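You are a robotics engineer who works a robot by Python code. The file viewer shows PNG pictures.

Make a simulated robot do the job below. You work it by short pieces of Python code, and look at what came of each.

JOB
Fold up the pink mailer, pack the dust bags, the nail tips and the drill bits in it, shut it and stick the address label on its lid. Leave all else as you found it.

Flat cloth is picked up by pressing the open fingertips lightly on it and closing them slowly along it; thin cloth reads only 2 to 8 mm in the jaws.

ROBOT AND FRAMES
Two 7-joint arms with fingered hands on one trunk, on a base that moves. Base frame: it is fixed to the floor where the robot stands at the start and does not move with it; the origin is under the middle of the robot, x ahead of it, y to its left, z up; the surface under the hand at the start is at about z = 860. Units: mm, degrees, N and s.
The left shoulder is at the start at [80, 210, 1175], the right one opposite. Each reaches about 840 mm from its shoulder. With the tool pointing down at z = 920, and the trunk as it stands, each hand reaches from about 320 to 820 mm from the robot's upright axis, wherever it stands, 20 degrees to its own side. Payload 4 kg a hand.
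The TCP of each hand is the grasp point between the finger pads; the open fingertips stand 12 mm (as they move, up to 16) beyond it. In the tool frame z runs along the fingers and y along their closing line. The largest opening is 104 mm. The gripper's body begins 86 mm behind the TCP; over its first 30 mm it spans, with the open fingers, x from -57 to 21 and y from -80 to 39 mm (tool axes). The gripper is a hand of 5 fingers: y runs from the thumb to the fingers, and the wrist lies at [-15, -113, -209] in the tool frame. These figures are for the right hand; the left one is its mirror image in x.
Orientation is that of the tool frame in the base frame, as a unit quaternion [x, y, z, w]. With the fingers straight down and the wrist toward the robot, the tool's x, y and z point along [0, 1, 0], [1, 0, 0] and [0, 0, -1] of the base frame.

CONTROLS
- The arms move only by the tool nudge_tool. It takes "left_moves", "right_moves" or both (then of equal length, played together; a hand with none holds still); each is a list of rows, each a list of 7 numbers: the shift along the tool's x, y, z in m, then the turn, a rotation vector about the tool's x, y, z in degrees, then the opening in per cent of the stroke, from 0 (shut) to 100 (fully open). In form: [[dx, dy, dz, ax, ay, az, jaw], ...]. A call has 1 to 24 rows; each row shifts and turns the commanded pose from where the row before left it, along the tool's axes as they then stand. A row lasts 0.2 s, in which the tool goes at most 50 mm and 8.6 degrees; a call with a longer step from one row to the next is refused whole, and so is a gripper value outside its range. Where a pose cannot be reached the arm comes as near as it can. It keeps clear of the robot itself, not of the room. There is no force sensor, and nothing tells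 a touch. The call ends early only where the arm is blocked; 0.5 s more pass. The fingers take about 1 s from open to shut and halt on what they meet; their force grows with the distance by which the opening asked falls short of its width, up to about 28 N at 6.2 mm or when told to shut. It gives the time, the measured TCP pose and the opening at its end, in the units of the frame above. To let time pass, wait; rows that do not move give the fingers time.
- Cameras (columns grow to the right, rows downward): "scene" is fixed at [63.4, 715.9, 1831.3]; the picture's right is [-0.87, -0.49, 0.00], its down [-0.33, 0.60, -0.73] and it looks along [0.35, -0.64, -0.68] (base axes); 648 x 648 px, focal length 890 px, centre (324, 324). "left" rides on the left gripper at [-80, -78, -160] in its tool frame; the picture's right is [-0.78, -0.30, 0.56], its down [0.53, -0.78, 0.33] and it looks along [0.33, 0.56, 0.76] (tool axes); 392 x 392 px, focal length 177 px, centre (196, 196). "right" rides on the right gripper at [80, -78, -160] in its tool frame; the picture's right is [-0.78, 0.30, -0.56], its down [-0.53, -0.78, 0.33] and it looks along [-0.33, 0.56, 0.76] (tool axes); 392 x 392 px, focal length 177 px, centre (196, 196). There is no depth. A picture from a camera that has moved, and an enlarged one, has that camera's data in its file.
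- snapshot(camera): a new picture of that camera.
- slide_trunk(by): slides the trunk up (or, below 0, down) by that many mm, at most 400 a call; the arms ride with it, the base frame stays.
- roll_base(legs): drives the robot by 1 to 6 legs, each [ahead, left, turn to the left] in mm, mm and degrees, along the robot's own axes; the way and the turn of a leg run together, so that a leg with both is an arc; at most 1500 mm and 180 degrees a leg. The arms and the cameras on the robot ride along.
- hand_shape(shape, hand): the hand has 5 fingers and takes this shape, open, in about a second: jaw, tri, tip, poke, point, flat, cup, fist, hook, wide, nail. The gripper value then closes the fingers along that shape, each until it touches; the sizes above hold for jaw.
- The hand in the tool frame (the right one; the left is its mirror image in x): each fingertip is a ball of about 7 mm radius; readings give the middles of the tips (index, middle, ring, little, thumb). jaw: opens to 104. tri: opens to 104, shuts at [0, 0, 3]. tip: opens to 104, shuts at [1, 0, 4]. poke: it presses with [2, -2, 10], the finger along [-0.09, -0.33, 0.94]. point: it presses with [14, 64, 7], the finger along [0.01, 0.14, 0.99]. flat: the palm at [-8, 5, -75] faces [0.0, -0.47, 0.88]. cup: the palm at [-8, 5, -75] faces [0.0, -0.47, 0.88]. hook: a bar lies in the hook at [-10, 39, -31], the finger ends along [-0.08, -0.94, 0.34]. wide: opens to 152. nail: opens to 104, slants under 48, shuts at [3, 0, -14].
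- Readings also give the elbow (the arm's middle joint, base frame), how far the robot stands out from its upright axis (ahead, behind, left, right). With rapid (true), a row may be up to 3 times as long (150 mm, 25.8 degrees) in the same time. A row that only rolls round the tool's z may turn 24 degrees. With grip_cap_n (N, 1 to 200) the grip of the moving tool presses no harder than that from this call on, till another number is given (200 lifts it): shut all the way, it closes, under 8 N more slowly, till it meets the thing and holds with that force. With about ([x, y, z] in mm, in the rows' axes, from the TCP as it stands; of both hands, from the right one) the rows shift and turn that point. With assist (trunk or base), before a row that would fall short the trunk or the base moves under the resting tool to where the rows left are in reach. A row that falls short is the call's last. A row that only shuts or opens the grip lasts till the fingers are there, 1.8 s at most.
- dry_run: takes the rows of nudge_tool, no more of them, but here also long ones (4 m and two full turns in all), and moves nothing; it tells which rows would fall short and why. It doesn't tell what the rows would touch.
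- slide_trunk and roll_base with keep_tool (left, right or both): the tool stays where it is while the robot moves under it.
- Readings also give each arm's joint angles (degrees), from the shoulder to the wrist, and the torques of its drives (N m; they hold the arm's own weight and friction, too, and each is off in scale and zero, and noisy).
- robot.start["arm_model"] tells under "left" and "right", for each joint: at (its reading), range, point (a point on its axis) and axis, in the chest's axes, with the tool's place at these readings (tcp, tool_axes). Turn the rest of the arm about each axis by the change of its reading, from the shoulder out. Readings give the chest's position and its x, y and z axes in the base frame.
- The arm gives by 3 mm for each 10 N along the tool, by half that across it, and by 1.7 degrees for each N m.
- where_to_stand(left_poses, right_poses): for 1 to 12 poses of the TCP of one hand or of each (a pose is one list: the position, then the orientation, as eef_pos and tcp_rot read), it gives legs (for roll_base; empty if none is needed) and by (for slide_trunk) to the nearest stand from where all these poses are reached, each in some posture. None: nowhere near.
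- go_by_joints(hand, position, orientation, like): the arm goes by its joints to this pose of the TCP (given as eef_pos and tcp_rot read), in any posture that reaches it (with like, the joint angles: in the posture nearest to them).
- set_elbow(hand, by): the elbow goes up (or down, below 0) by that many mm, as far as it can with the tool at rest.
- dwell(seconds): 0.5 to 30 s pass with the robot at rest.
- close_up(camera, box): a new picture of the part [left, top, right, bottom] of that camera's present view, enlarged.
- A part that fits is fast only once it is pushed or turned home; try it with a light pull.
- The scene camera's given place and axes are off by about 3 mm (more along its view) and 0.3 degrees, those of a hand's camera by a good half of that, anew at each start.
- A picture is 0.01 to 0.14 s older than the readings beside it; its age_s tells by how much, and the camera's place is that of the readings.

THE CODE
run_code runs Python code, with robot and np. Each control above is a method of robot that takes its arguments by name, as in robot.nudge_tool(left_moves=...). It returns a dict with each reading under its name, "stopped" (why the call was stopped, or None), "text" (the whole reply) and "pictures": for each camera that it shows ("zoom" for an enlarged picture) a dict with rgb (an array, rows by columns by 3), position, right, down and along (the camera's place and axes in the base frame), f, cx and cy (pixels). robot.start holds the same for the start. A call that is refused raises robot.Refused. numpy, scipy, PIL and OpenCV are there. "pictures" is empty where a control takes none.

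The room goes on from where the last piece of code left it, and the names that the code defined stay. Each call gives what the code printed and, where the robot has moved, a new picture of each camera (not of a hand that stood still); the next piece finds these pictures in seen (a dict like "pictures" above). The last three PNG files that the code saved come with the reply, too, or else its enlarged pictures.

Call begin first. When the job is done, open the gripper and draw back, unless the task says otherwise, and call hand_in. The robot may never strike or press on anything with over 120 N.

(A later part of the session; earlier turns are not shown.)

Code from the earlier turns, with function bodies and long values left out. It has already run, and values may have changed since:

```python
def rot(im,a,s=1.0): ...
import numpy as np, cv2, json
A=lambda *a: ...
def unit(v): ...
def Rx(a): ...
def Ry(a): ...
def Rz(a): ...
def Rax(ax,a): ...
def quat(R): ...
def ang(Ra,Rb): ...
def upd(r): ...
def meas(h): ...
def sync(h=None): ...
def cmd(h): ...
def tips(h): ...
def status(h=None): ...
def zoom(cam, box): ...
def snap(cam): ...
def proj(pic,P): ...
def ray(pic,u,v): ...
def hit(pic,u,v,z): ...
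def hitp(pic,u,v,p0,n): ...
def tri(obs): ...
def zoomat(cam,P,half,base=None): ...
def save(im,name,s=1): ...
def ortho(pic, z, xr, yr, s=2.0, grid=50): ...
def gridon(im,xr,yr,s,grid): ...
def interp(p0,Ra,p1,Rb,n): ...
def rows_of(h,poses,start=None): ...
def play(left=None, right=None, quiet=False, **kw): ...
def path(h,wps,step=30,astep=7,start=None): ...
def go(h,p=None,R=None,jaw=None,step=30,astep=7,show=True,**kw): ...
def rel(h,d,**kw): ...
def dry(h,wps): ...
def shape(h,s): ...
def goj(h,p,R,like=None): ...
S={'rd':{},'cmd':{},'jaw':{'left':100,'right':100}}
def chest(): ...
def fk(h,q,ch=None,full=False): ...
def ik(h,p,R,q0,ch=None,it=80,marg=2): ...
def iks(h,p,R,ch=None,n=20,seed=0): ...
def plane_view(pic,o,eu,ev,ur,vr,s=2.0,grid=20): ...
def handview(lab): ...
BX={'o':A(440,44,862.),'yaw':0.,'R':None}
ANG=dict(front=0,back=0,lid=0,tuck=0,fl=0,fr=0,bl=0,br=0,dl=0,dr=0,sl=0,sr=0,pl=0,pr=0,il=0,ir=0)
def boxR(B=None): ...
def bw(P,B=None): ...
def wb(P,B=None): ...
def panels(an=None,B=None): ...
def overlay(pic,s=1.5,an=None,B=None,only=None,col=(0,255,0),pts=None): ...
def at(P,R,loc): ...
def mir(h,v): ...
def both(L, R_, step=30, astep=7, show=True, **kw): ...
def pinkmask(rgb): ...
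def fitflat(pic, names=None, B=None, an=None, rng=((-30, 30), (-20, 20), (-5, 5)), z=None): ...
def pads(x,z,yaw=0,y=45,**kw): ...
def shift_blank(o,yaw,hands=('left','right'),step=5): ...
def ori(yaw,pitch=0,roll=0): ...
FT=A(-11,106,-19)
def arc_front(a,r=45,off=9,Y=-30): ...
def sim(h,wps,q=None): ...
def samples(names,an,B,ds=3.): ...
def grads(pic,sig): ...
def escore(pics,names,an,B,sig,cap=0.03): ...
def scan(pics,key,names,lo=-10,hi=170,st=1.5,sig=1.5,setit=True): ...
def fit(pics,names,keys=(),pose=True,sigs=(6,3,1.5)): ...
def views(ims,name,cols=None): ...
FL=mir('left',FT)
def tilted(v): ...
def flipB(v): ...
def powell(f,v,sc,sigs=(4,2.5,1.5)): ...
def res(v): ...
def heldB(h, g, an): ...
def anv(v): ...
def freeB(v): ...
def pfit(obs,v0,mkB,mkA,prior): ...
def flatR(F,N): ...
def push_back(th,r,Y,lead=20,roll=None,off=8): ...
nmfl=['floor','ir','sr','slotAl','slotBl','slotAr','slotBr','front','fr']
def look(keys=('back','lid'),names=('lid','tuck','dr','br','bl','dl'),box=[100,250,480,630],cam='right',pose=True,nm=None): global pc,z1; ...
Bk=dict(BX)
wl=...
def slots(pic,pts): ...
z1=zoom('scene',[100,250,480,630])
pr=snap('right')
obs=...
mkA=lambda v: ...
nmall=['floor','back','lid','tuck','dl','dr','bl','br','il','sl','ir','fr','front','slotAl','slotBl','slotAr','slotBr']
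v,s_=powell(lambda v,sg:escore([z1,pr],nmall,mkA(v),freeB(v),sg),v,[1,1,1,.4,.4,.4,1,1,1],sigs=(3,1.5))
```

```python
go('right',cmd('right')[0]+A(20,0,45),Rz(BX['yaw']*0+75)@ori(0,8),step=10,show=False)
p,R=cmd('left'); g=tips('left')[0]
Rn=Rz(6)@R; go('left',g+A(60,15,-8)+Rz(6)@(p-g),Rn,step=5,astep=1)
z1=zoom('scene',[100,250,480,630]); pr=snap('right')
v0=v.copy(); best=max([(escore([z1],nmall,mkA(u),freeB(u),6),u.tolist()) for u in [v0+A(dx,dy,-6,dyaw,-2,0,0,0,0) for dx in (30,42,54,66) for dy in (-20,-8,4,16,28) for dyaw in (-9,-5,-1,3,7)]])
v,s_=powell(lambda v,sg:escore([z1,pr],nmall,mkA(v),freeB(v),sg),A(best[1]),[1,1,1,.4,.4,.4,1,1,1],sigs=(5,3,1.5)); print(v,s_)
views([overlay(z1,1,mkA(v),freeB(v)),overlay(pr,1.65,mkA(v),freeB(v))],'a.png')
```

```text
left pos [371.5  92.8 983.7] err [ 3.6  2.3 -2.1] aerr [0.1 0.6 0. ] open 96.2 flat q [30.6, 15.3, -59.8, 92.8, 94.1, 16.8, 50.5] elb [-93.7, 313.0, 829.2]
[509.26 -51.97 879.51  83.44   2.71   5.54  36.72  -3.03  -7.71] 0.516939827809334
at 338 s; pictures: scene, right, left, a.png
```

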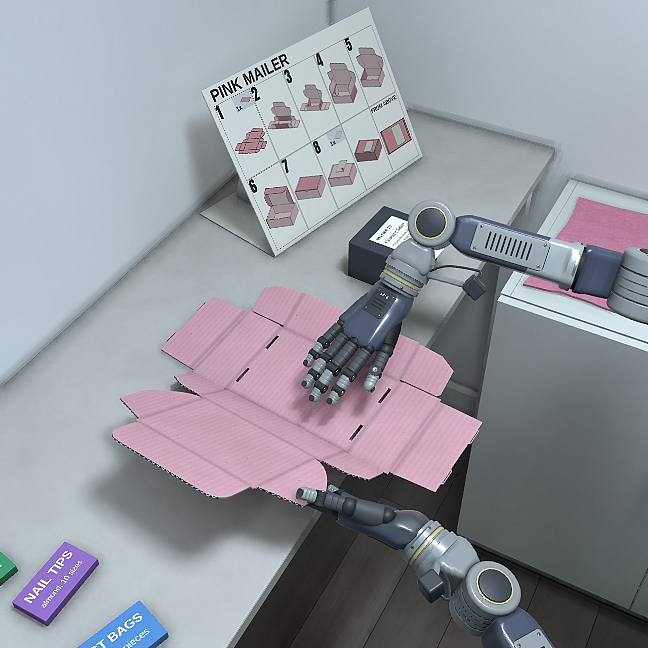

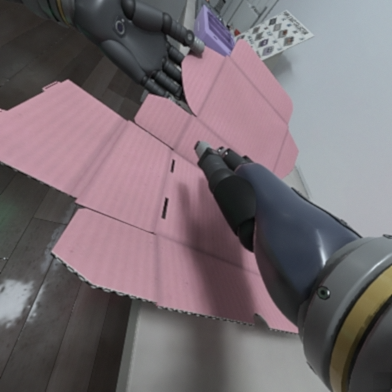

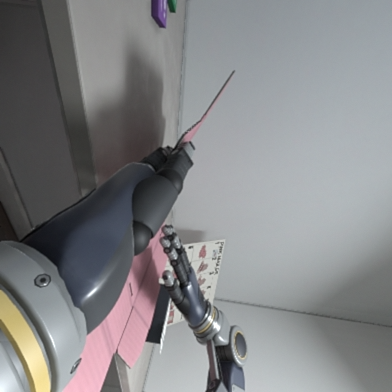

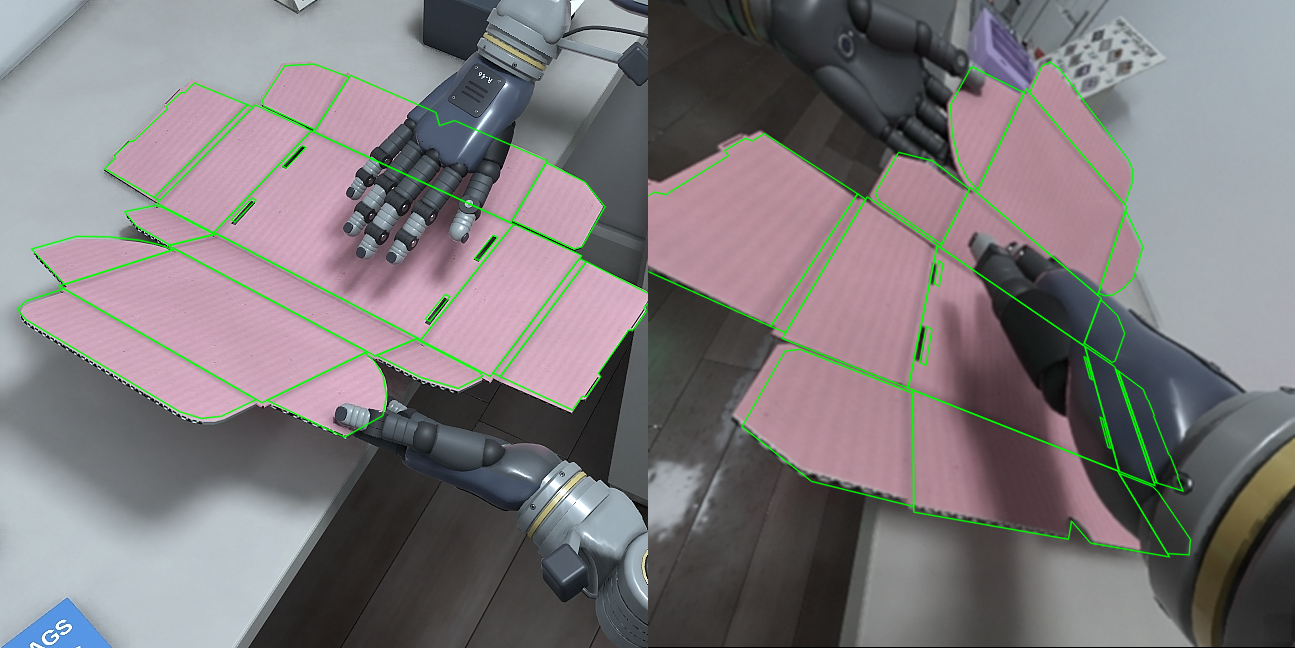

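```python
BX.update(o=A(509,-52,862),yaw=83.4,R=None)
shape('right','flat')
Rh=Rz(BX['yaw'])@ori(-8,9)
go('right',at(bw([36,20,40]),Rh,FT),Rh,show=False)
go('right',at(bw([36,20,-7]),Rh,FT),step=5); print(wb(tips('right')).round(0),S['rd']['right_joint torques'])
p,R=cmd('left'); g=tips('left')[0]; Q=Rax(-boxR()[:,1],24)
go('left',g+Q@(p-g)+A(0,3,-3),Q@R,step=4,astep=3); print(wb(tips('left')).round(0))
ANG.update(back=38,lid=-2,front=19); look()
```

```text
right pos [ 458.8 -108.5  824.9] err [1.8 1.1 5.2] aerr [ 1.6 -0.7 -0.2] open 0.0 flat q [13.8, 77.2, -58.4, 8.9, 105.3, -78.1, -90.5] elb [133.7, -244.2, 1041.7]
[[ 30.  43.   7.]
 [ 39.  19.   5.]
 [ 24.  -3.   7.]
 [ -4. -20.  12.]
 [-10.  78.  19.]] [-1.54, 11.66, -0.11, 3.36, -0.53, 0.13, -0.11]
left pos [368.1  82.9 948.8] err [ 1.8  3.3 -0.9] aerr [0.1 0.3 0.1] open 96.1 flat q [36.7, 13.9, -62.1, 91.6, 98.2, 8.0, 23.5] elb [-104.7, 316.3, 823.8]
[[198.  97.  72.]
 [191.  84.  50.]
 [181.  92.  30.]
 [169. 116.  10.]
 [200. 143.  98.]]
fit [504.2 -52.4 862. ] 80.7 {} 0.64
fit [504.2 -52.4 862. ] 80.7 {'back': 33.2, 'lid': 1.7} 0.6
at 344 s; pictures: scene, right, left, a.png
```

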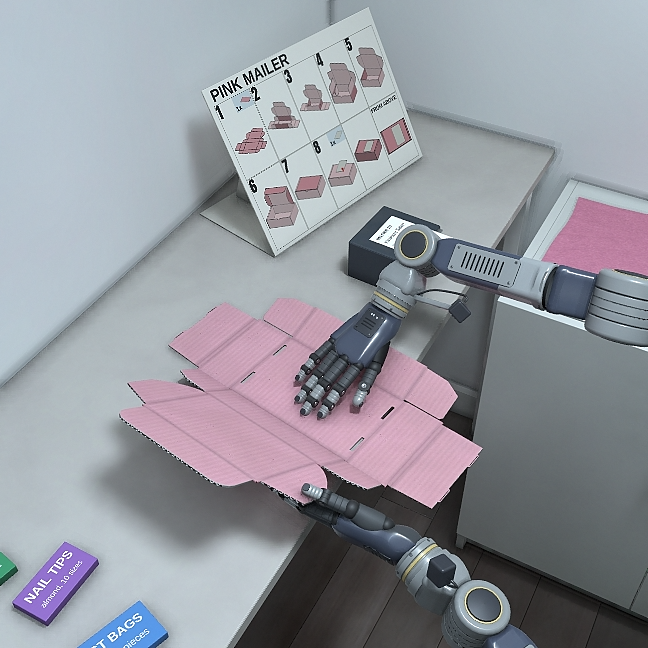

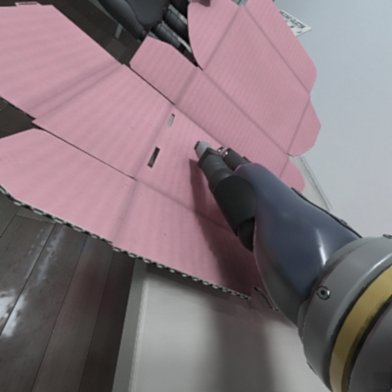

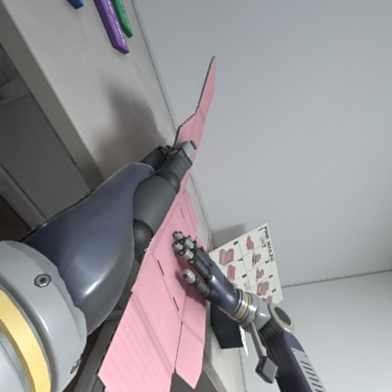

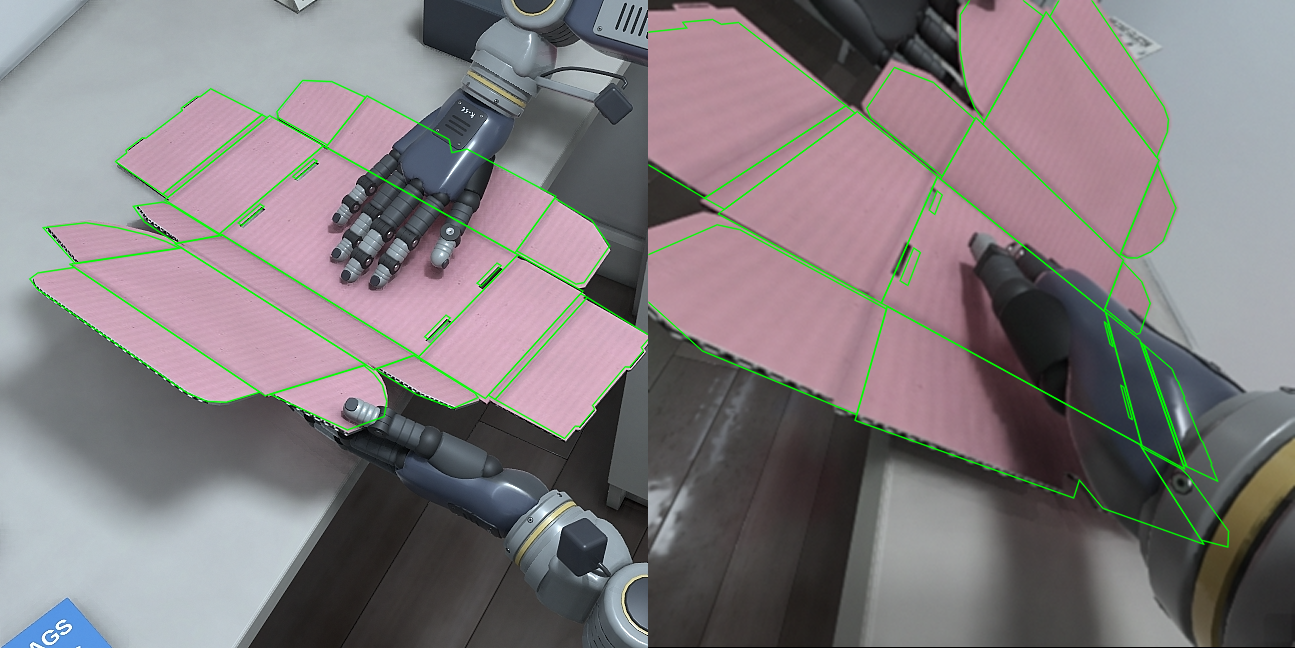

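```python
def push_back(th,r,Y,lead=28,off=8,dl=None):
    dl=(38*max(0,r-65)/r) if dl is None else dl
    U=lambda a:A(np.cos(np.radians(a)),0,np.sin(np.radians(a))); Nn=lambda a:U(a+90)
    P=A(70,Y,0)+min(r,65)*U(th)+max(0,r-65)*U(th+dl)-off*Nn(th+dl)
    n=Nn(th+dl*.5); F=A(0,-1,0)*np.cos(np.radians(lead))+n*np.sin(np.radians(lead))
    R=boxR()@flatR(F,n); return at(bw(P),R,FL),R
go('left',cmd('left')[0]+boxR()@A(0,48,4),step=5,show=False); print(wb(tips('left')).round(0))
z1=zoom('scene',[100,250,480,630]); fit([z1],nmfl,sigs=(3,1.5)); fit([z1],['lid','tuck','dr','dl','br','bl'],keys=['back','lid'],pose=False)
wl=[push_back(33,150,132,22,off=14,dl=0),push_back(33,150,90,22,off=14,dl=0)]
print(dry('left',wl+[push_back(60,150,50),push_back(90,90,30),push_back(130,72,25)]))
play(left=path('left',wl,step=8,astep=4)); status('left'); print(wb(tips('left')).round(0))
look()
```

```text
[[194. 149.  77.]
 [188. 135.  55.]
 [178. 143.  34.]
 [164. 165.  15.]
 [194. 195. 104.]]
fit [504.2 -52.4 862. ] 80.7 {} 0.64
fit [504.2 -52.4 862. ] 80.7 {'back': 34.3, 'lid': 1.6} 0.67
every row is in reach
left fingertips at the last pose, as now bent (base frame): [[473.0, -29.0, 940.0], [486.0, -18.0, 921.0], [480.0, 0.0, 906.0], [459.0, 23.0, 894.0], [429.0, -33.0, 969.0]]
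left pos [353.6 157.3 985. ] err [-0.2  0.4  0.4] aerr [ 0.   0.  -0.2] open 96.1 flat q [53.9, 48.1, -105.8, 82.1, 64.8, 45.1, 125.1] elb [-24.8, 454.8, 923.2]
[[224. 102.  81.]
 [204.  90.  70.]
 [186. 100.  57.]
 [170. 125.  42.]
 [251. 146.  92.]]
fit [504.2 -52.4 862. ] 80.7 {} 0.64
fit [504.2 -52.4 862. ] 80.7 {'back': 34.5, 'lid': 1.6} 0.61
at 352 s; pictures: scene, left, a.png
```

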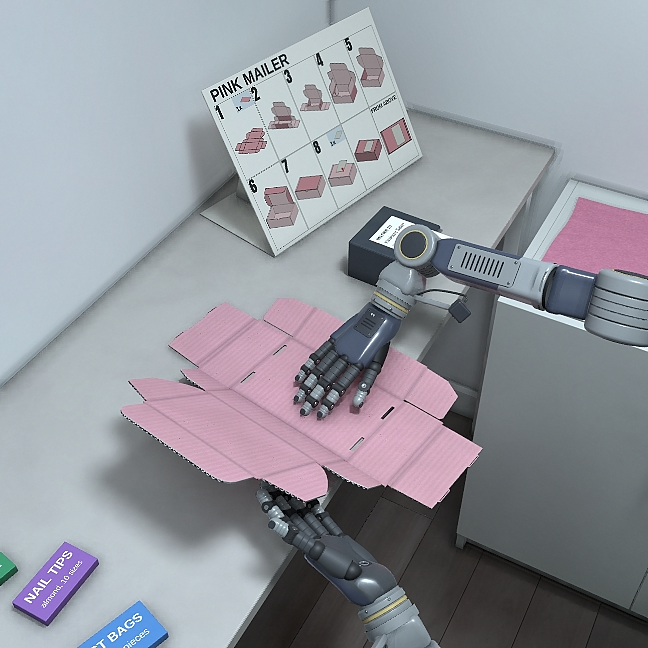

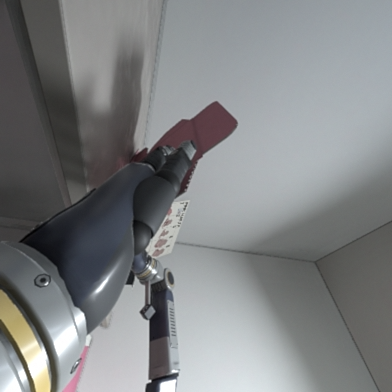

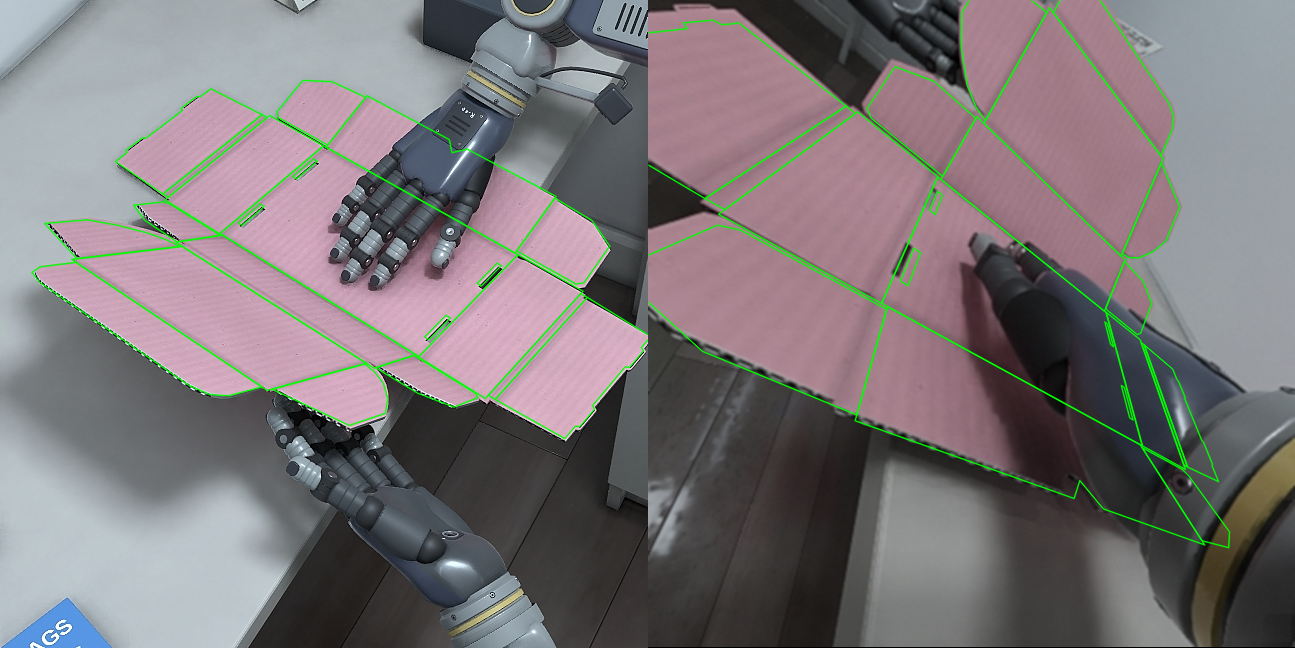

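```python
wl=[push_back(33,175,90,17,off=16,dl=0),push_back(33,175,32,17,off=16,dl=0),push_back(45,172,30,20,dl=6),push_back(60,165,28,24,dl=14),push_back(75,140,26),push_back(88,110,24),push_back(100,90,22)]
play(left=path('left',wl,step=8,astep=4)); status(); print(wb(tips('left')).round(0),wb(tips('right')).round(0))
ANG.update(back=92,lid=10); look(box=[100,200,480,580],cam='left',nm=['floor','front','fl','sl','il','slotAl','slotBl','ir'])
```

```text
left pos [389.6 -20.3 950.4] err [ 1.7  2.6 -0.4] aerr [0.2 0.  0.4] open 96.1 flat q [29.7, 55.3, -77.9, 81.6, 50.6, -14.5, 80.9] elb [59.0, 401.4, 944.9]
right pos [ 458.9 -107.5  827.1] err [1.9 2.1 7.4] aerr [ 2.1 -1.  -0.1] open 96.0 flat q [13.9, 77.1, -58.1, 9.2, 105.6, -78.1, -90.7] elb [130.6, -242.0, 1043.8]
[[ 58.  32. 113.]
 [ 62.  22.  89.]
 [ 69.  30.  69.]
 [ 80.  55.  50.]
 [ 61.  75. 143.]] [[ 28.  40.   9.]
 [ 37.  17.   5.]
 [ 26.  -5.   8.]
 [ -1. -25.  15.]
 [-12.  73.  22.]]
fit [503.4 -48.7 862. ] 80.9 {} 0.44
fit [503.4 -48.7 862. ] 80.9 {'back': 105.7, 'lid': -5.6} 0.52
at 362 s; pictures: scene, left, a.png
```

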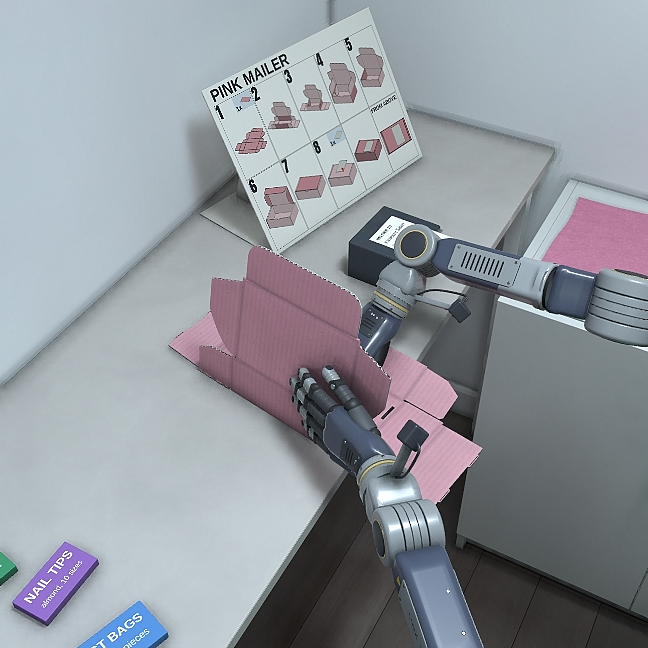

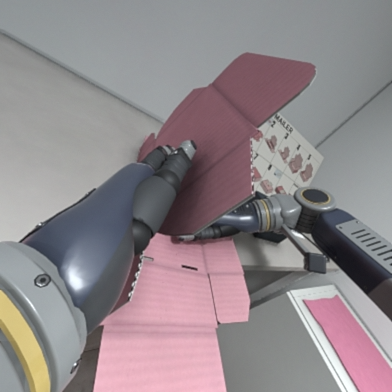

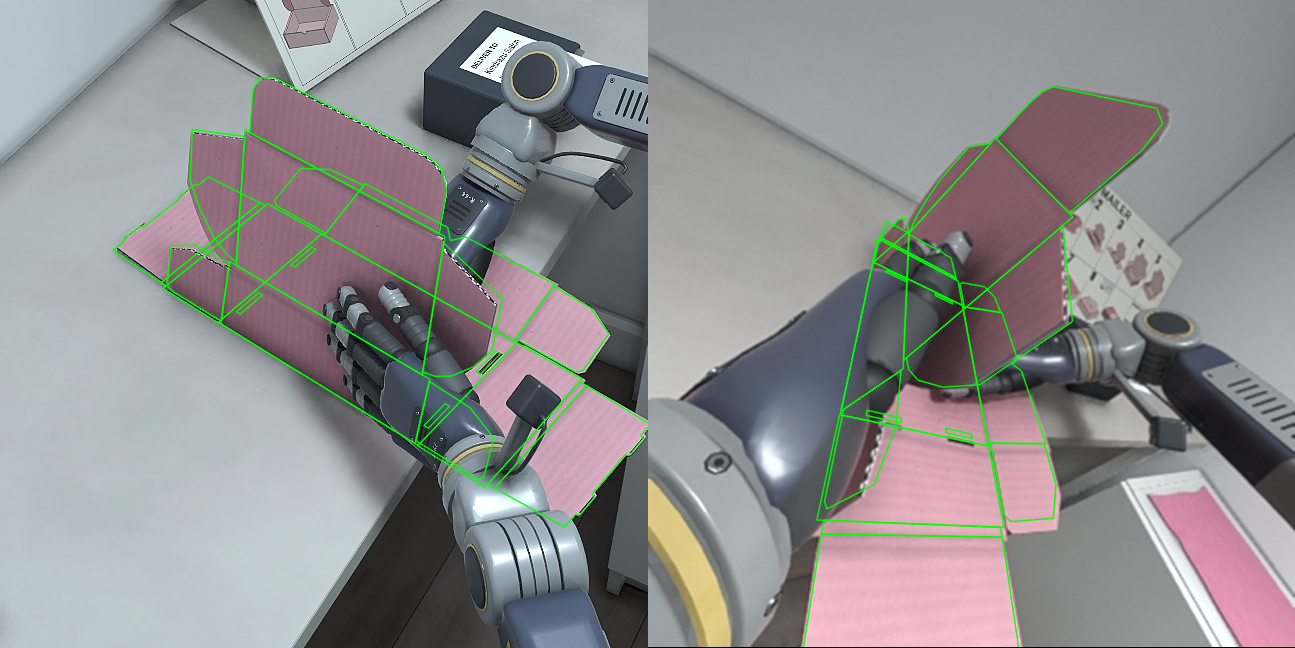

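```python
BX.update(o=A(504,-52,862),yaw=80.8)
wl=[push_back(115,78,22),push_back(128,72,22),push_back(137,70,22)]
play(left=path('left',wl,step=6,astep=3)); status(); print(wb(tips('left')).round(0),wb(tips('right')).round(0))
ANG.update(back=132,lid=0); look(box=[100,200,480,580],cam='left',nm=['floor','front','fl','sl','il','slotAl','slotBl','ir'])
import shutil; shutil.copy('a.png','b.png')
wl=[push_back(120,75,22),push_back(100,85,22),push_back(80,100,22,dl=0),push_back(70,105,22,dl=0)]
play(left=path('left',wl,step=8,astep=4)); 
z1=zoom('scene',[100,200,480,580]); ANG.update(lid=0); scan([z1],'back',['lid','tuck','dr','dl','br'],lo=60,hi=120); look(box=[100,200,480,580],cam='left',nm=['floor','front','fl','sl','il','slotAl','slotBl','ir'])
```

```text
left pos [385.8 -45.4 889. ] err [2.1 2.1 0.2] aerr [-0.  -0.3  0.6] open 0.2 flat q [18.3, 58.7, -75.8, 81.3, 27.1, -39.9, 81.5] elb [91.3, 363.3, 958.3]
right pos [ 458.7 -107.1  827.4] err [1.7 2.5 7.7] aerr [ 2.1 -1.  -0.1] open 96.0 flat q [13.9, 77.1, -58.1, 9.1, 105.7, -78.1, -90.7] elb [130.6, -242.0, 1043.8]
[[12. 32. 70.]
 [27. 20. 56.]
 [46. 30. 41.]
 [65. 55. 31.]
 [-2. 75. 98.]] [[ 28.  40.   9.]
 [ 37.  17.   5.]
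 [ 26.  -5.   8.]
 [ -1. -25.  15.]
 [-11.  73.  22.]]
fit [505.7 -51.4 862. ] 80.1 {} 0.36
fit [505.7 -51.4 862. ] 80.1 {'back': 136.8, 'lid': -1.9} 0.52
back [(90.0, 0.56), (60.0, 0.45), (106.5, 0.23)]
fit [503.8 -48.  862. ] 80.8 {} 0.49
fit [503.8 -48.  862. ] 80.8 {'back': 88.4, 'lid': 4.7} 0.54
at 369 s; pictures: scene, left, b.png, a.png
```

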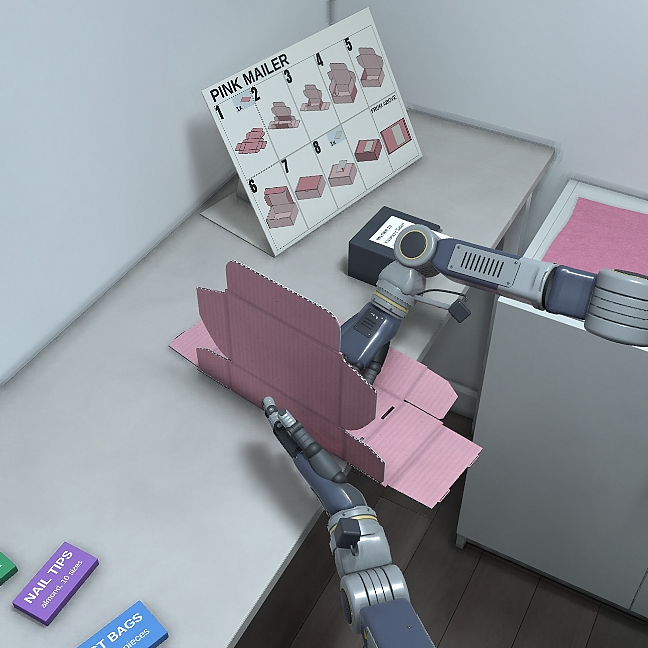

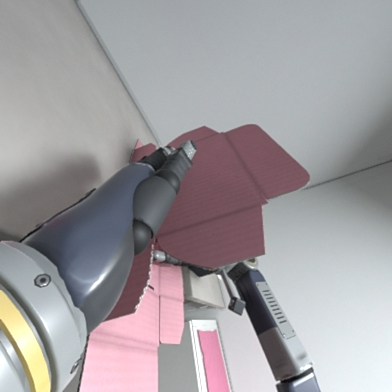

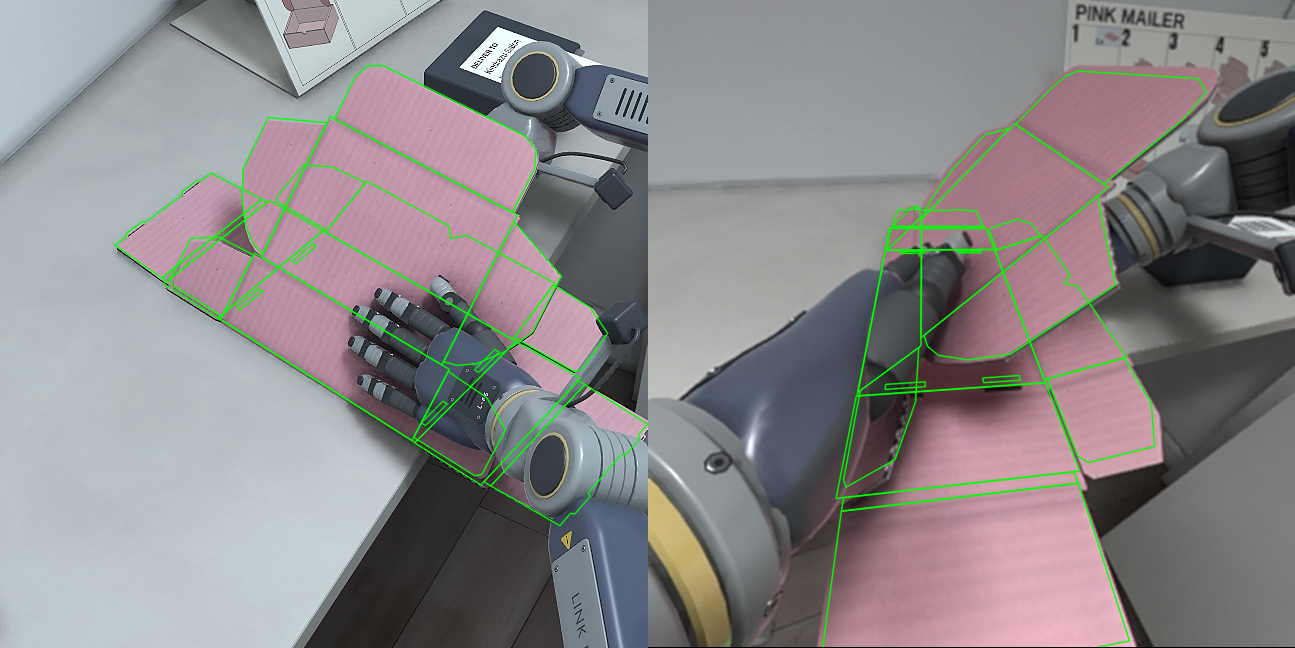

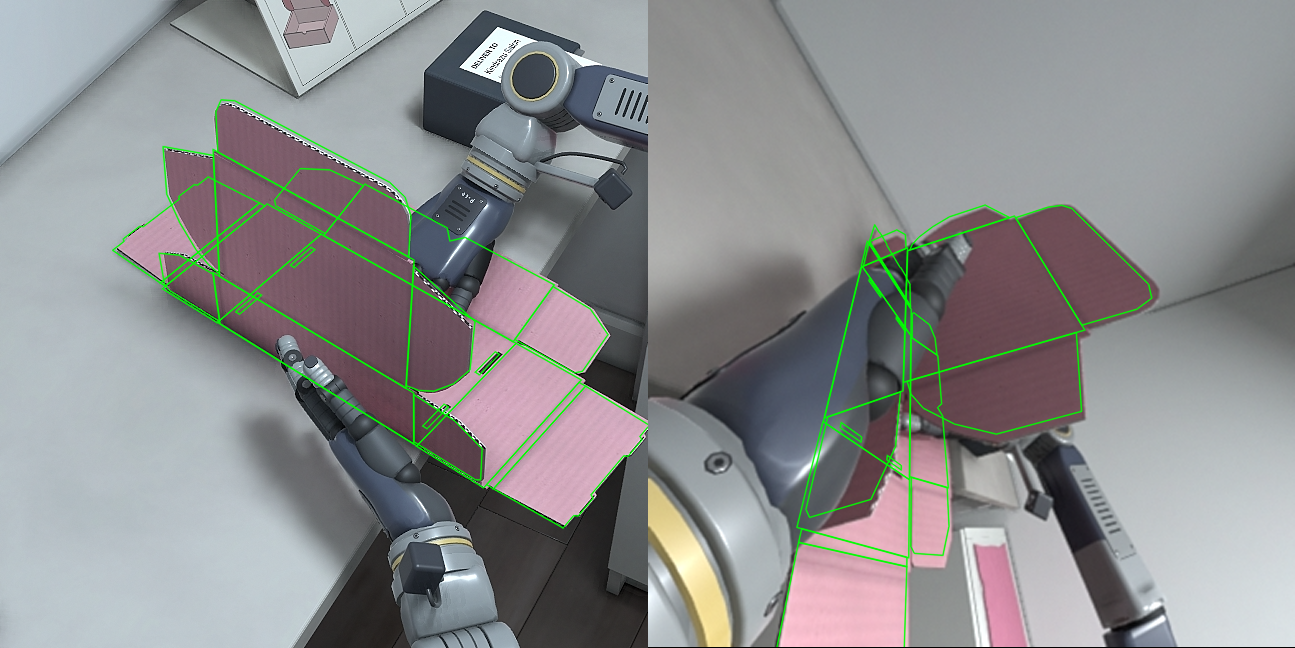

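```python
BX.update(o=A(504.2,-52.4,862),yaw=80.7); ANG.update(back=89,lid=3)
go('right',cmd('right')[0]+boxR()@A(-15,0,30),step=6,show=False)
play(left=path('left',[(cmd('left')[0]+A(-90,60,40),),([200,300,1020],ori(-20,25))])); 
go('right',cmd('right')[0]+A(-40,-40,40),show=False)
r=upd(robot.roll_base(legs=[[130,-40,0]],keep_tool='both')); print(r['stopped'],S['rd']['robot x, y, heading'],S['rd']['chest position']); status()
Rh=ori(80,5)
go('right',at(bw([30,-12,40]),Rh,FT),Rh,show=False); go('right',at(bw([50,-12,14]),Rh,FT),step=10,show=False)
go('right',cmd('right')[0]+A(0,75,0),step=5)
go('right',cmd('right')[0]+A(0,-50,40),step=10,show=False)
BX['o']+=A(0,62,0)
z1=zoom('scene',[100,250,480,630])
nmfl=['floor','front','fl','sl','il','slotAl','slotBl','lid','tuck','dl','dr','bl','br']
def refit(pics,names=None,span=(20,20,8),keys=(),an=None):
    names=names or nmfl; o=BX['o'].copy(); y0=BX['yaw']
    G=lambda s,n: np.linspace(-s,s,n) if s else [0]
    best=max([(escore(pics,names,ANG,dict(o=o+A(dx,dy,0),yaw=y0+dw),6),dx,dy,dw) for dx in G(span[0],7) for dy in G(span[1],7) for dw in G(span[2],7)])
    BX.update(o=o+A(best[1],best[2],0),yaw=y0+best[3],R=None); fit(pics,names,keys=keys,sigs=(4,2,1.3))
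refit([z1],keys=['back','lid']); save(overlay(z1,1.2),'a.png')
```

```text
None [-156.7, 35.1, -0.0] [-158.2, 34.4, 1119.8]
left pos [ 238.9  233.4 1019.8] err [ 38.9 -66.6  -0.2] aerr [-35.6  12.3  -0.9] open 0.2 flat q [104.9, 99.0, -94.6, 128.1, -34.9, 19.4, 165.9] elb [-175.3, 526.1, 1170.2]
right pos [ 413.2 -165.3  891.9] err [-1.4 -0.9  2.2] aerr [ 0.   0.  -0.3] open 96.0 flat q [44.5, 70.7, -66.0, 63.4, 102.5, -79.6, -63.2] elb [108.7, -386.1, 1013.0]
right pos [492.6 -30.4 847.8] err [-2.6  0.  -0. ] aerr [-0.2  0.1 -0.1] open 96.0 flat q [12.8, 75.9, -64.9, 31.2, 100.5, -73.6, -70.6] elb [194.3, -259.8, 1042.0]
fit [511.9   9.5 862. ] 90.9 {'back': 82.4, 'lid': 20.8} 0.49
at 389 s; pictures: scene, right, left, a.png
```

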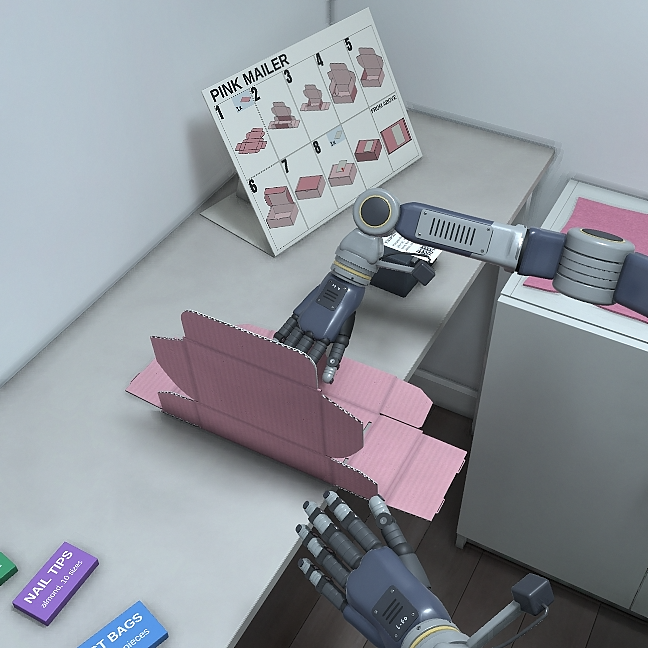

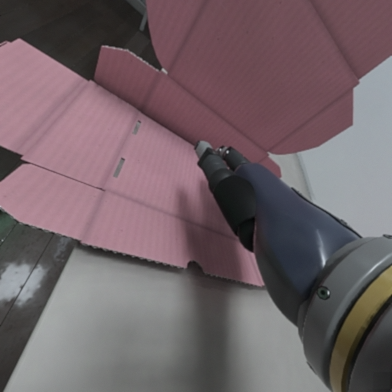

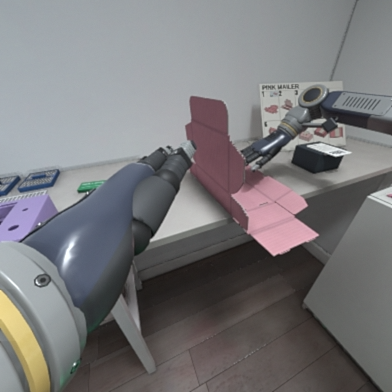

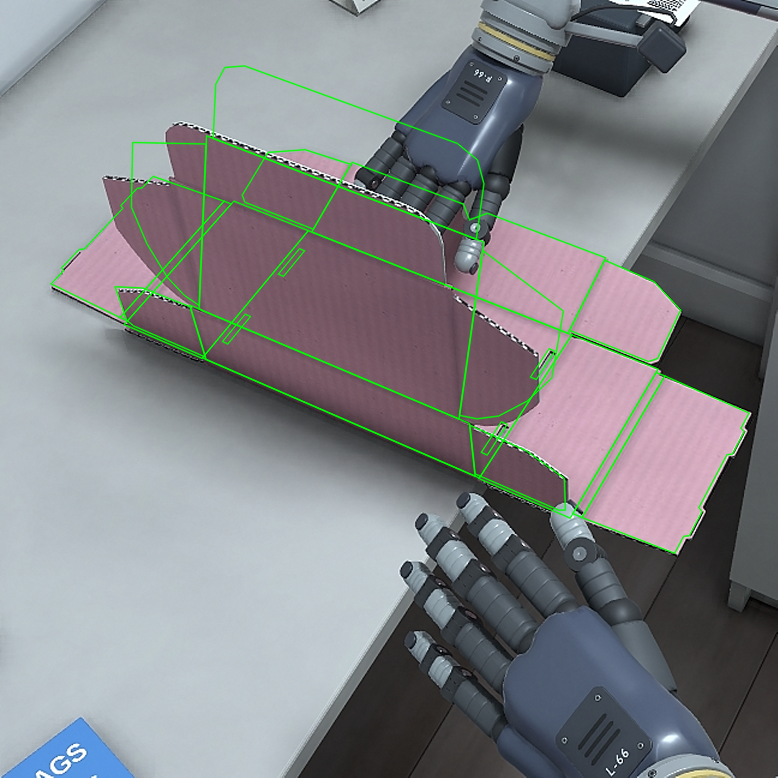

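```python
sync('left'); print(S['rd']['left_joint angles'])
Rl=ori(-15,5); pl_=A(300,330,1080)
q,e=ik('left',pl_,Rl,[50,50,-60,100,40,-90,10]); print(q,e)
goj('left',pl_,Rl,like=q)
z1=zoom('scene',[100,250,480,630]); ANG.update(back=82,lid=2); pr=snap('right')
fit([z1],nmfl,keys=['back','lid','front'],sigs=(4,2,1.3)); print(S['rd']['clock'])
save(overlay(z1,1.2),'a.png')
```

```text
[105.0, 98.9, -94.6, 128.1, -35.0, 19.4, 165.8]
[  55.45   73.3   -31.35  106.02   68.06 -109.6    11.88] 0.001896788584781171
left pos [ 299.9  329.9 1080.7] err [-0.1 -0.1  0.7] aerr [-0.1  0.   0.1] open 0.2 flat q [70.9, 85.5, -48.1, 106.6, 83.8, -91.3, 16.7] elb [7.3, 530.6, 1082.0]
fit [508.1  13.4 862. ] 91.3 {'back': 82.9, 'lid': 1.5, 'front': 19.8} 0.59
393.5
at 394 s; pictures: scene, left, a.png
```

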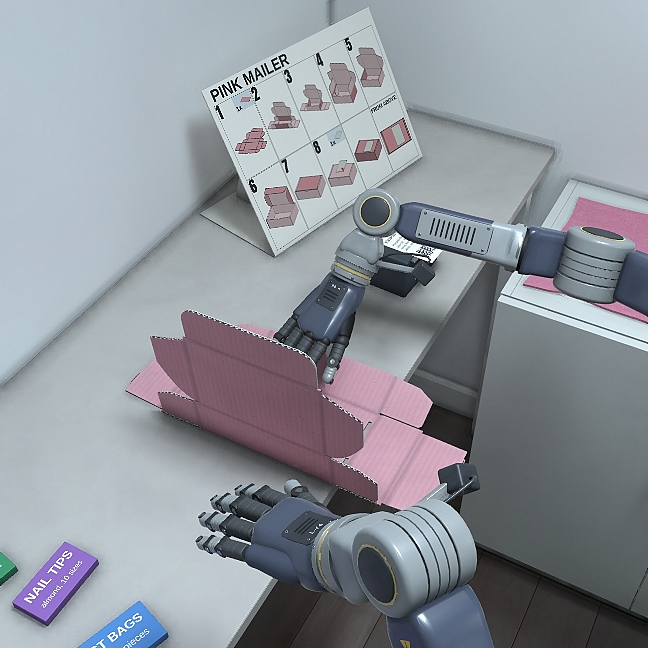

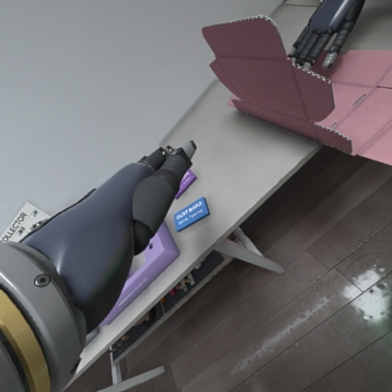

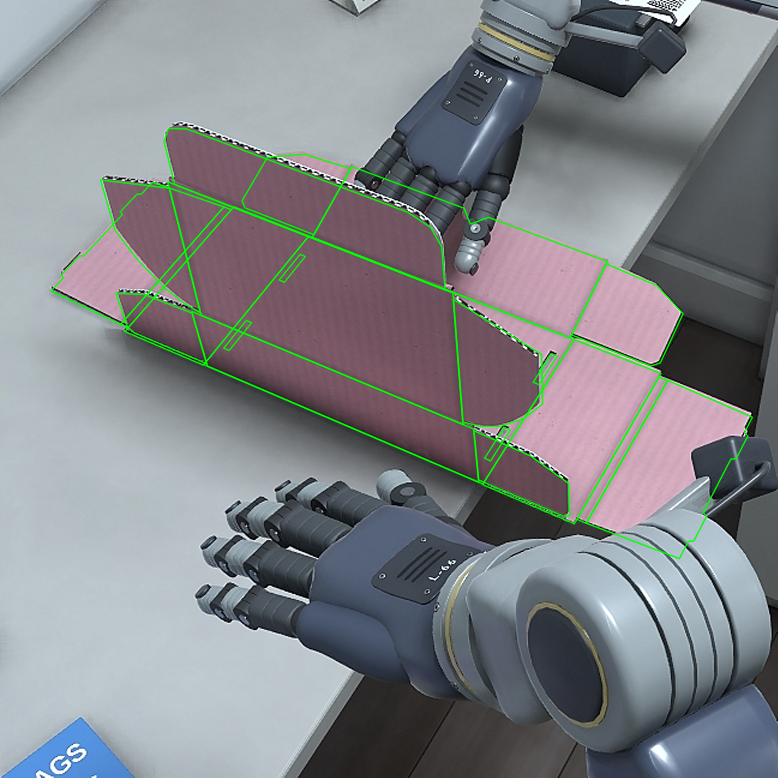

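```python
_play=play
def play(left=None,right=None,tol=18,**kw):
    seq={k:list(v) for k,v in(('left',left),('right',right)) if v}
    n=max(len(v) for v in seq.values())
    for k in seq: seq[k]+= [seq[k][-1]]*(n-len(seq[k]))
    for i in range(0,n,24):
        r=_play(**{k:v[i:i+24] for k,v in seq.items()},**kw)
        for k in seq:
            p,R=meas(k); pc,Rc=cmd(k)
            if np.linalg.norm(p-pc)>tol or ang(R,Rc)>7:
                status(k); print(r['text'][:300]); sync(k); raise RuntimeError('off aim '+k)
    return r
def ok(h,w):
    t=dry(h,w)
    if not t.startswith('every row'): print(t); raise RuntimeError('dry')
def run(h,w,step=30,astep=7,show=True,**kw):
    for i in [0]: ok(h,[(x[0] if x[0] is not None else cmd(h)[0],x[1]) for x in w])
    r=play(**{h:path(h,w,step,astep)},**kw)
    if show: status(h)
    return r
Rh=Rz(BX['yaw'])@ori(-18,15)
run('right',[(at(bw([18,20,40]),Rh,FT),Rh)],show=False); run('right',[(at(bw([18,20,-5]),Rh,FT),Rh)],step=5); print(wb(tips('right')).round(0))
w=[push_back(80,150,120,off=50,dl=0),push_back(82,95,22,off=20,dl=0)]
w2=[push_back(100,85,22,dl=2),push_back(115,75,22,dl=2),push_back(132,68,22,dl=0),push_back(148,66,22,dl=0)]
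ok('left',w+w2); run('left',w); run('left',w2,step=6,astep=3); upd(robot.dwell(seconds=6)); print(wb(tips('left')).round(0),wb(tips('right')).round(0))
z1=zoom('scene',[100,250,480,630]); ANG.update(back=145,lid=0); fit([z1],['lid','tuck','dl','dr','br'],keys=['back','lid'],pose=False); im1=overlay(z1,1)
run('left',[push_back(125,75,22,dl=0),push_back(100,85,22,dl=0),push_back(82,100,22,off=25,dl=0)],step=8,astep=4)
for i in range(3):
    z1=zoom('scene',[100,250,480,630]); 
    if i==0: ANG.update(lid=2); scan([z1],'back',['lid','tuck','dr','dl','br'],lo=75,hi=120)
    fit([z1],nmfl,keys=['back','lid'],sigs=(3,1.3)); upd(robot.dwell(seconds=8))
views([im1,overlay(z1,1)],'a.png')
```

```text
right pos [446.2 -61.  816.8] err [-2.9 -1.7  5.6] aerr [ 1.  -0.5 -0.2] open 0.0 flat q [32.0, 61.2, -66.2, 55.9, 100.8, -64.3, -67.2] elb [130.1, -331.8, 967.5]
[[ 12.  48.   7.]
 [ 18.  23.   6.]
 [  1.   5.   7.]
 [-32.  -8.  10.]
 [-21.  90.  15.]]
left pos [387.2  70.8 969.1] err [-0.   0.9 -1.5] aerr [-0.1 -0.1  0. ] open 0.2 flat q [59.6, 19.4, -74.5, 100.4, 80.5, -19.4, 38.0] elb [-49.4, 333.9, 835.8]
left pos [387.7  -2.5 874.8] err [-1.2  2.1  4. ] aerr [ 0.2 -1.   0.6] open 0.1 flat q [20.5, 36.5, -64.3, 101.1, 2.6, -64.1, 73.3] elb [72.6, 323.8, 874.9]
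[[  5.  34.  64.]
 [ 23.  22.  47.]
 [ 41.  31.  36.]
 [ 62.  56.  29.]
 [-15.  76.  84.]] [[ 14.  49.   6.]
 [ 16.  24.   6.]
 [  2.   5.   7.]
 [-30.  -7.  10.]
 [-20.  90.  16.]]
fit [508.1  13.4 862. ] 91.3 {'back': 145.9, 'lid': -6.4} 0.54
left pos [386.3  75.5 974.9] err [-0.8 -0.1  0.1] aerr [0.2 0.1 0. ] open 0.0 flat q [61.1, 21.3, -76.1, 101.4, 79.2, -19.2, 41.5] elb [-47.0, 349.0, 840.7]
back [(112.5, 0.67), (85.5, 0.16), (75.0, 0.12)]
fit [508.   10.4 862. ] 91.3 {'back': 109.3, 'lid': 5.7} 0.52
fit [508.1  11.3 862. ] 91.3 {'back': 110.6, 'lid': 4.5} 0.53
fit [508.1  11.5 862. ] 91.2 {'back': 110.7, 'lid': 4.3} 0.52
at 443 s; pictures: scene, right, left, a.png
```

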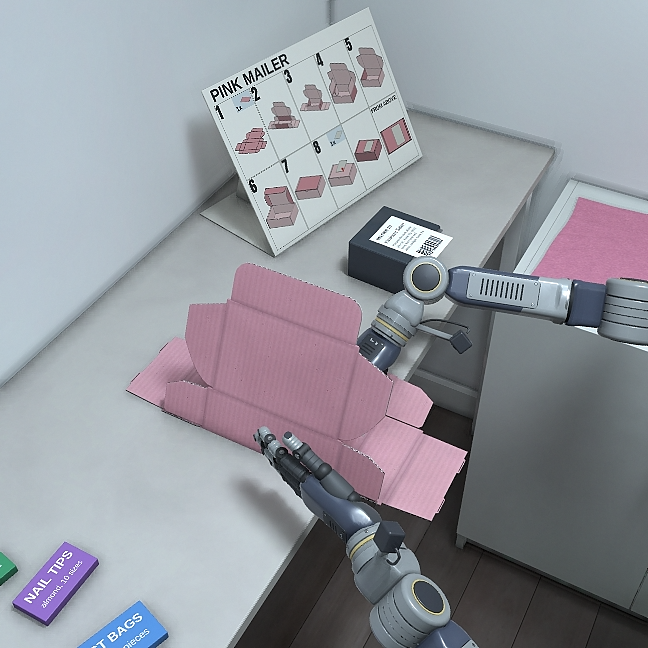

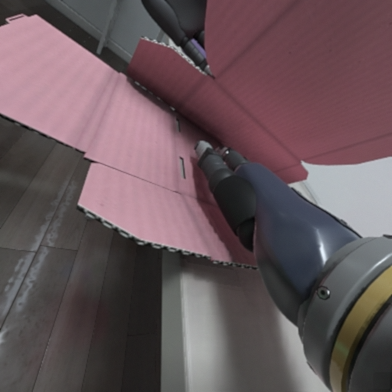

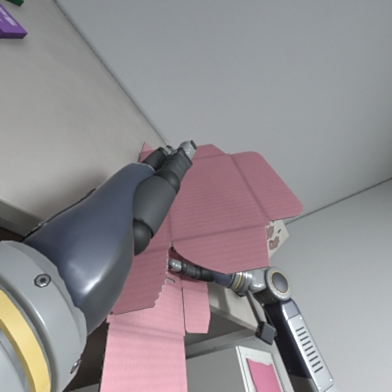

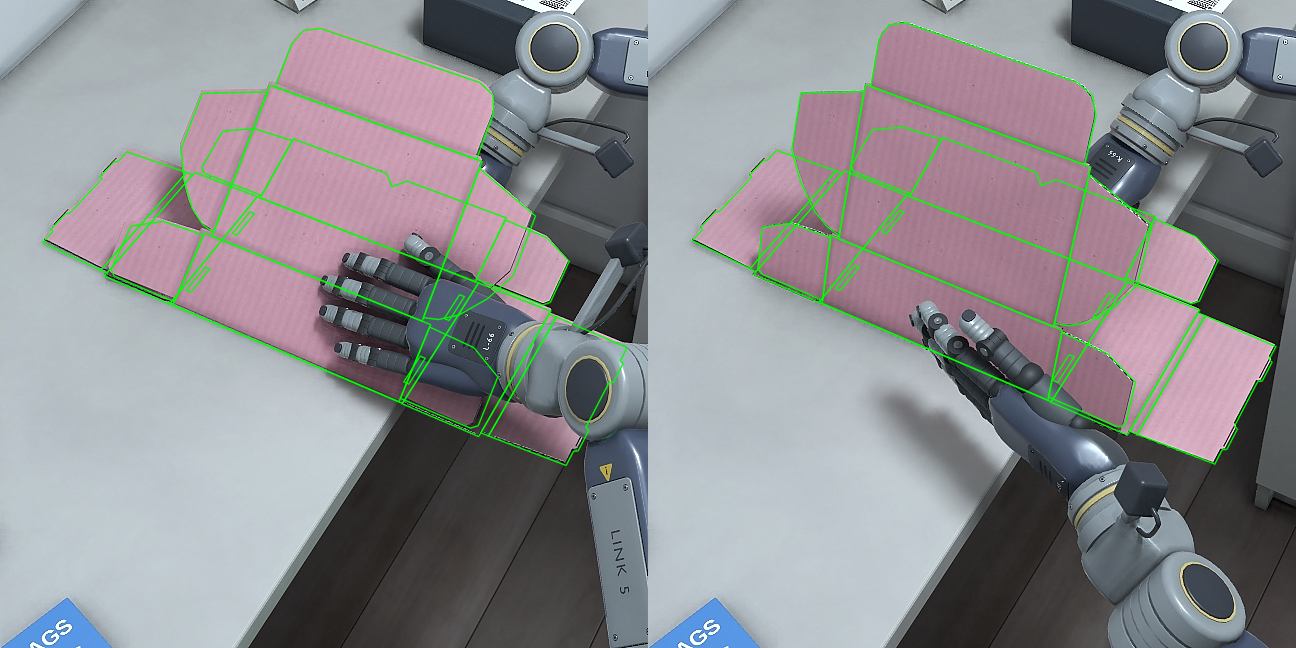

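```python
BX.update(o=A(508.1,12.5,862),yaw=91.3)
run('left',[(cmd('left')[0]+A(-20,70,60),cmd('left')[1]),([400,200,1120],ori(-30,10))],show=False)
shape('left','jaw'); Rl=ori(-60,0)
run('left',[(bw([60,20,300]),Rl,0),(bw([-50,20,290]),Rl),(bw([-50,20,222]),Rl)])
def polar(a,r,Y=20): return bw([70+r*np.cos(np.radians(a)),Y,r*np.sin(np.radians(a))])
def measure_back():
    global z1
    z1=zoom('scene',[60,220,480,640]); ANG.update(lid=1); scan([z1],'back',['lid','tuck','dr','dl','br'],lo=65,hi=125); fit([z1],['lid','tuck','dr','dl','br','bl','back'],keys=['back','lid'],pose=False,sigs=(3,1.3))
run('left',[(polar(a,r),Rl) for a,r in ((108,240),(95,236),(85,232),(75,230),(65,228),(57,226))],step=12); upd(robot.dwell(seconds=1))
z1=zoom('scene',[60,220,480,640]); im1=z1['rgb']; print(wb(tips('right')).round(0))
run('left',[(polar(a,r),Rl) for a,r in ((70,229),(85,232),(100,236),(116,245))]+[(bw([-60,20,290]),Rl)],step=12,show=False)
measure_back(); views([im1,overlay(z1,1)],'a.png')
```

```text
left hand would fall short: row 2 (row 2: the arm would meet the robot's body; short by 22.0 mm and 0.0 degrees; another posture of the arm reaches the last pose; with assist the robot looks for a place from which the rows are in reach)
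left fingertips at the last pose, as now bent (base frame): [[513.0, -94.0, 1082.0], [528.0, -86.0, 1081.0], [545.0, -82.0, 1086.0], [556.0, -69.0, 1105.0], [455.0, 2.0, 1080.0]]
Traceback (most recent call last):
  File "code69", line 4, in <module>
    run('left',[(bw([60,20,300]),Rl,0),(bw([-50,20,290]),Rl),(bw([-50,20,222]),Rl)])
    ~~~^^^^^^^^^^^^^^^^^^^^^^^^^^^^^^^^^^^^^^^^^^^^^^^^^^^^^^^^^^^^^^^^^^^^^^^^^^^^^
  File "code68", line 17, in run
    for i in [0]: ok(h,[(x[0] if x[0] is not None else cmd(h)[0],x[1]) for x in w])
                  ~~^^^^^^^^^^^^^^^^^^^^^^^^^^^^^^^^^^^^^^^^^^^^^^^^^^^^^^^^^^^^^^^
  File "code68", line 15, in ok
    if not t.startswith('every row'): print(t); raise RuntimeError('dry')
                                                ^^^^^^^^^^^^^^^^^^^^^^^^^
RuntimeError: dry
at 448 s; pictures: scene, left
```

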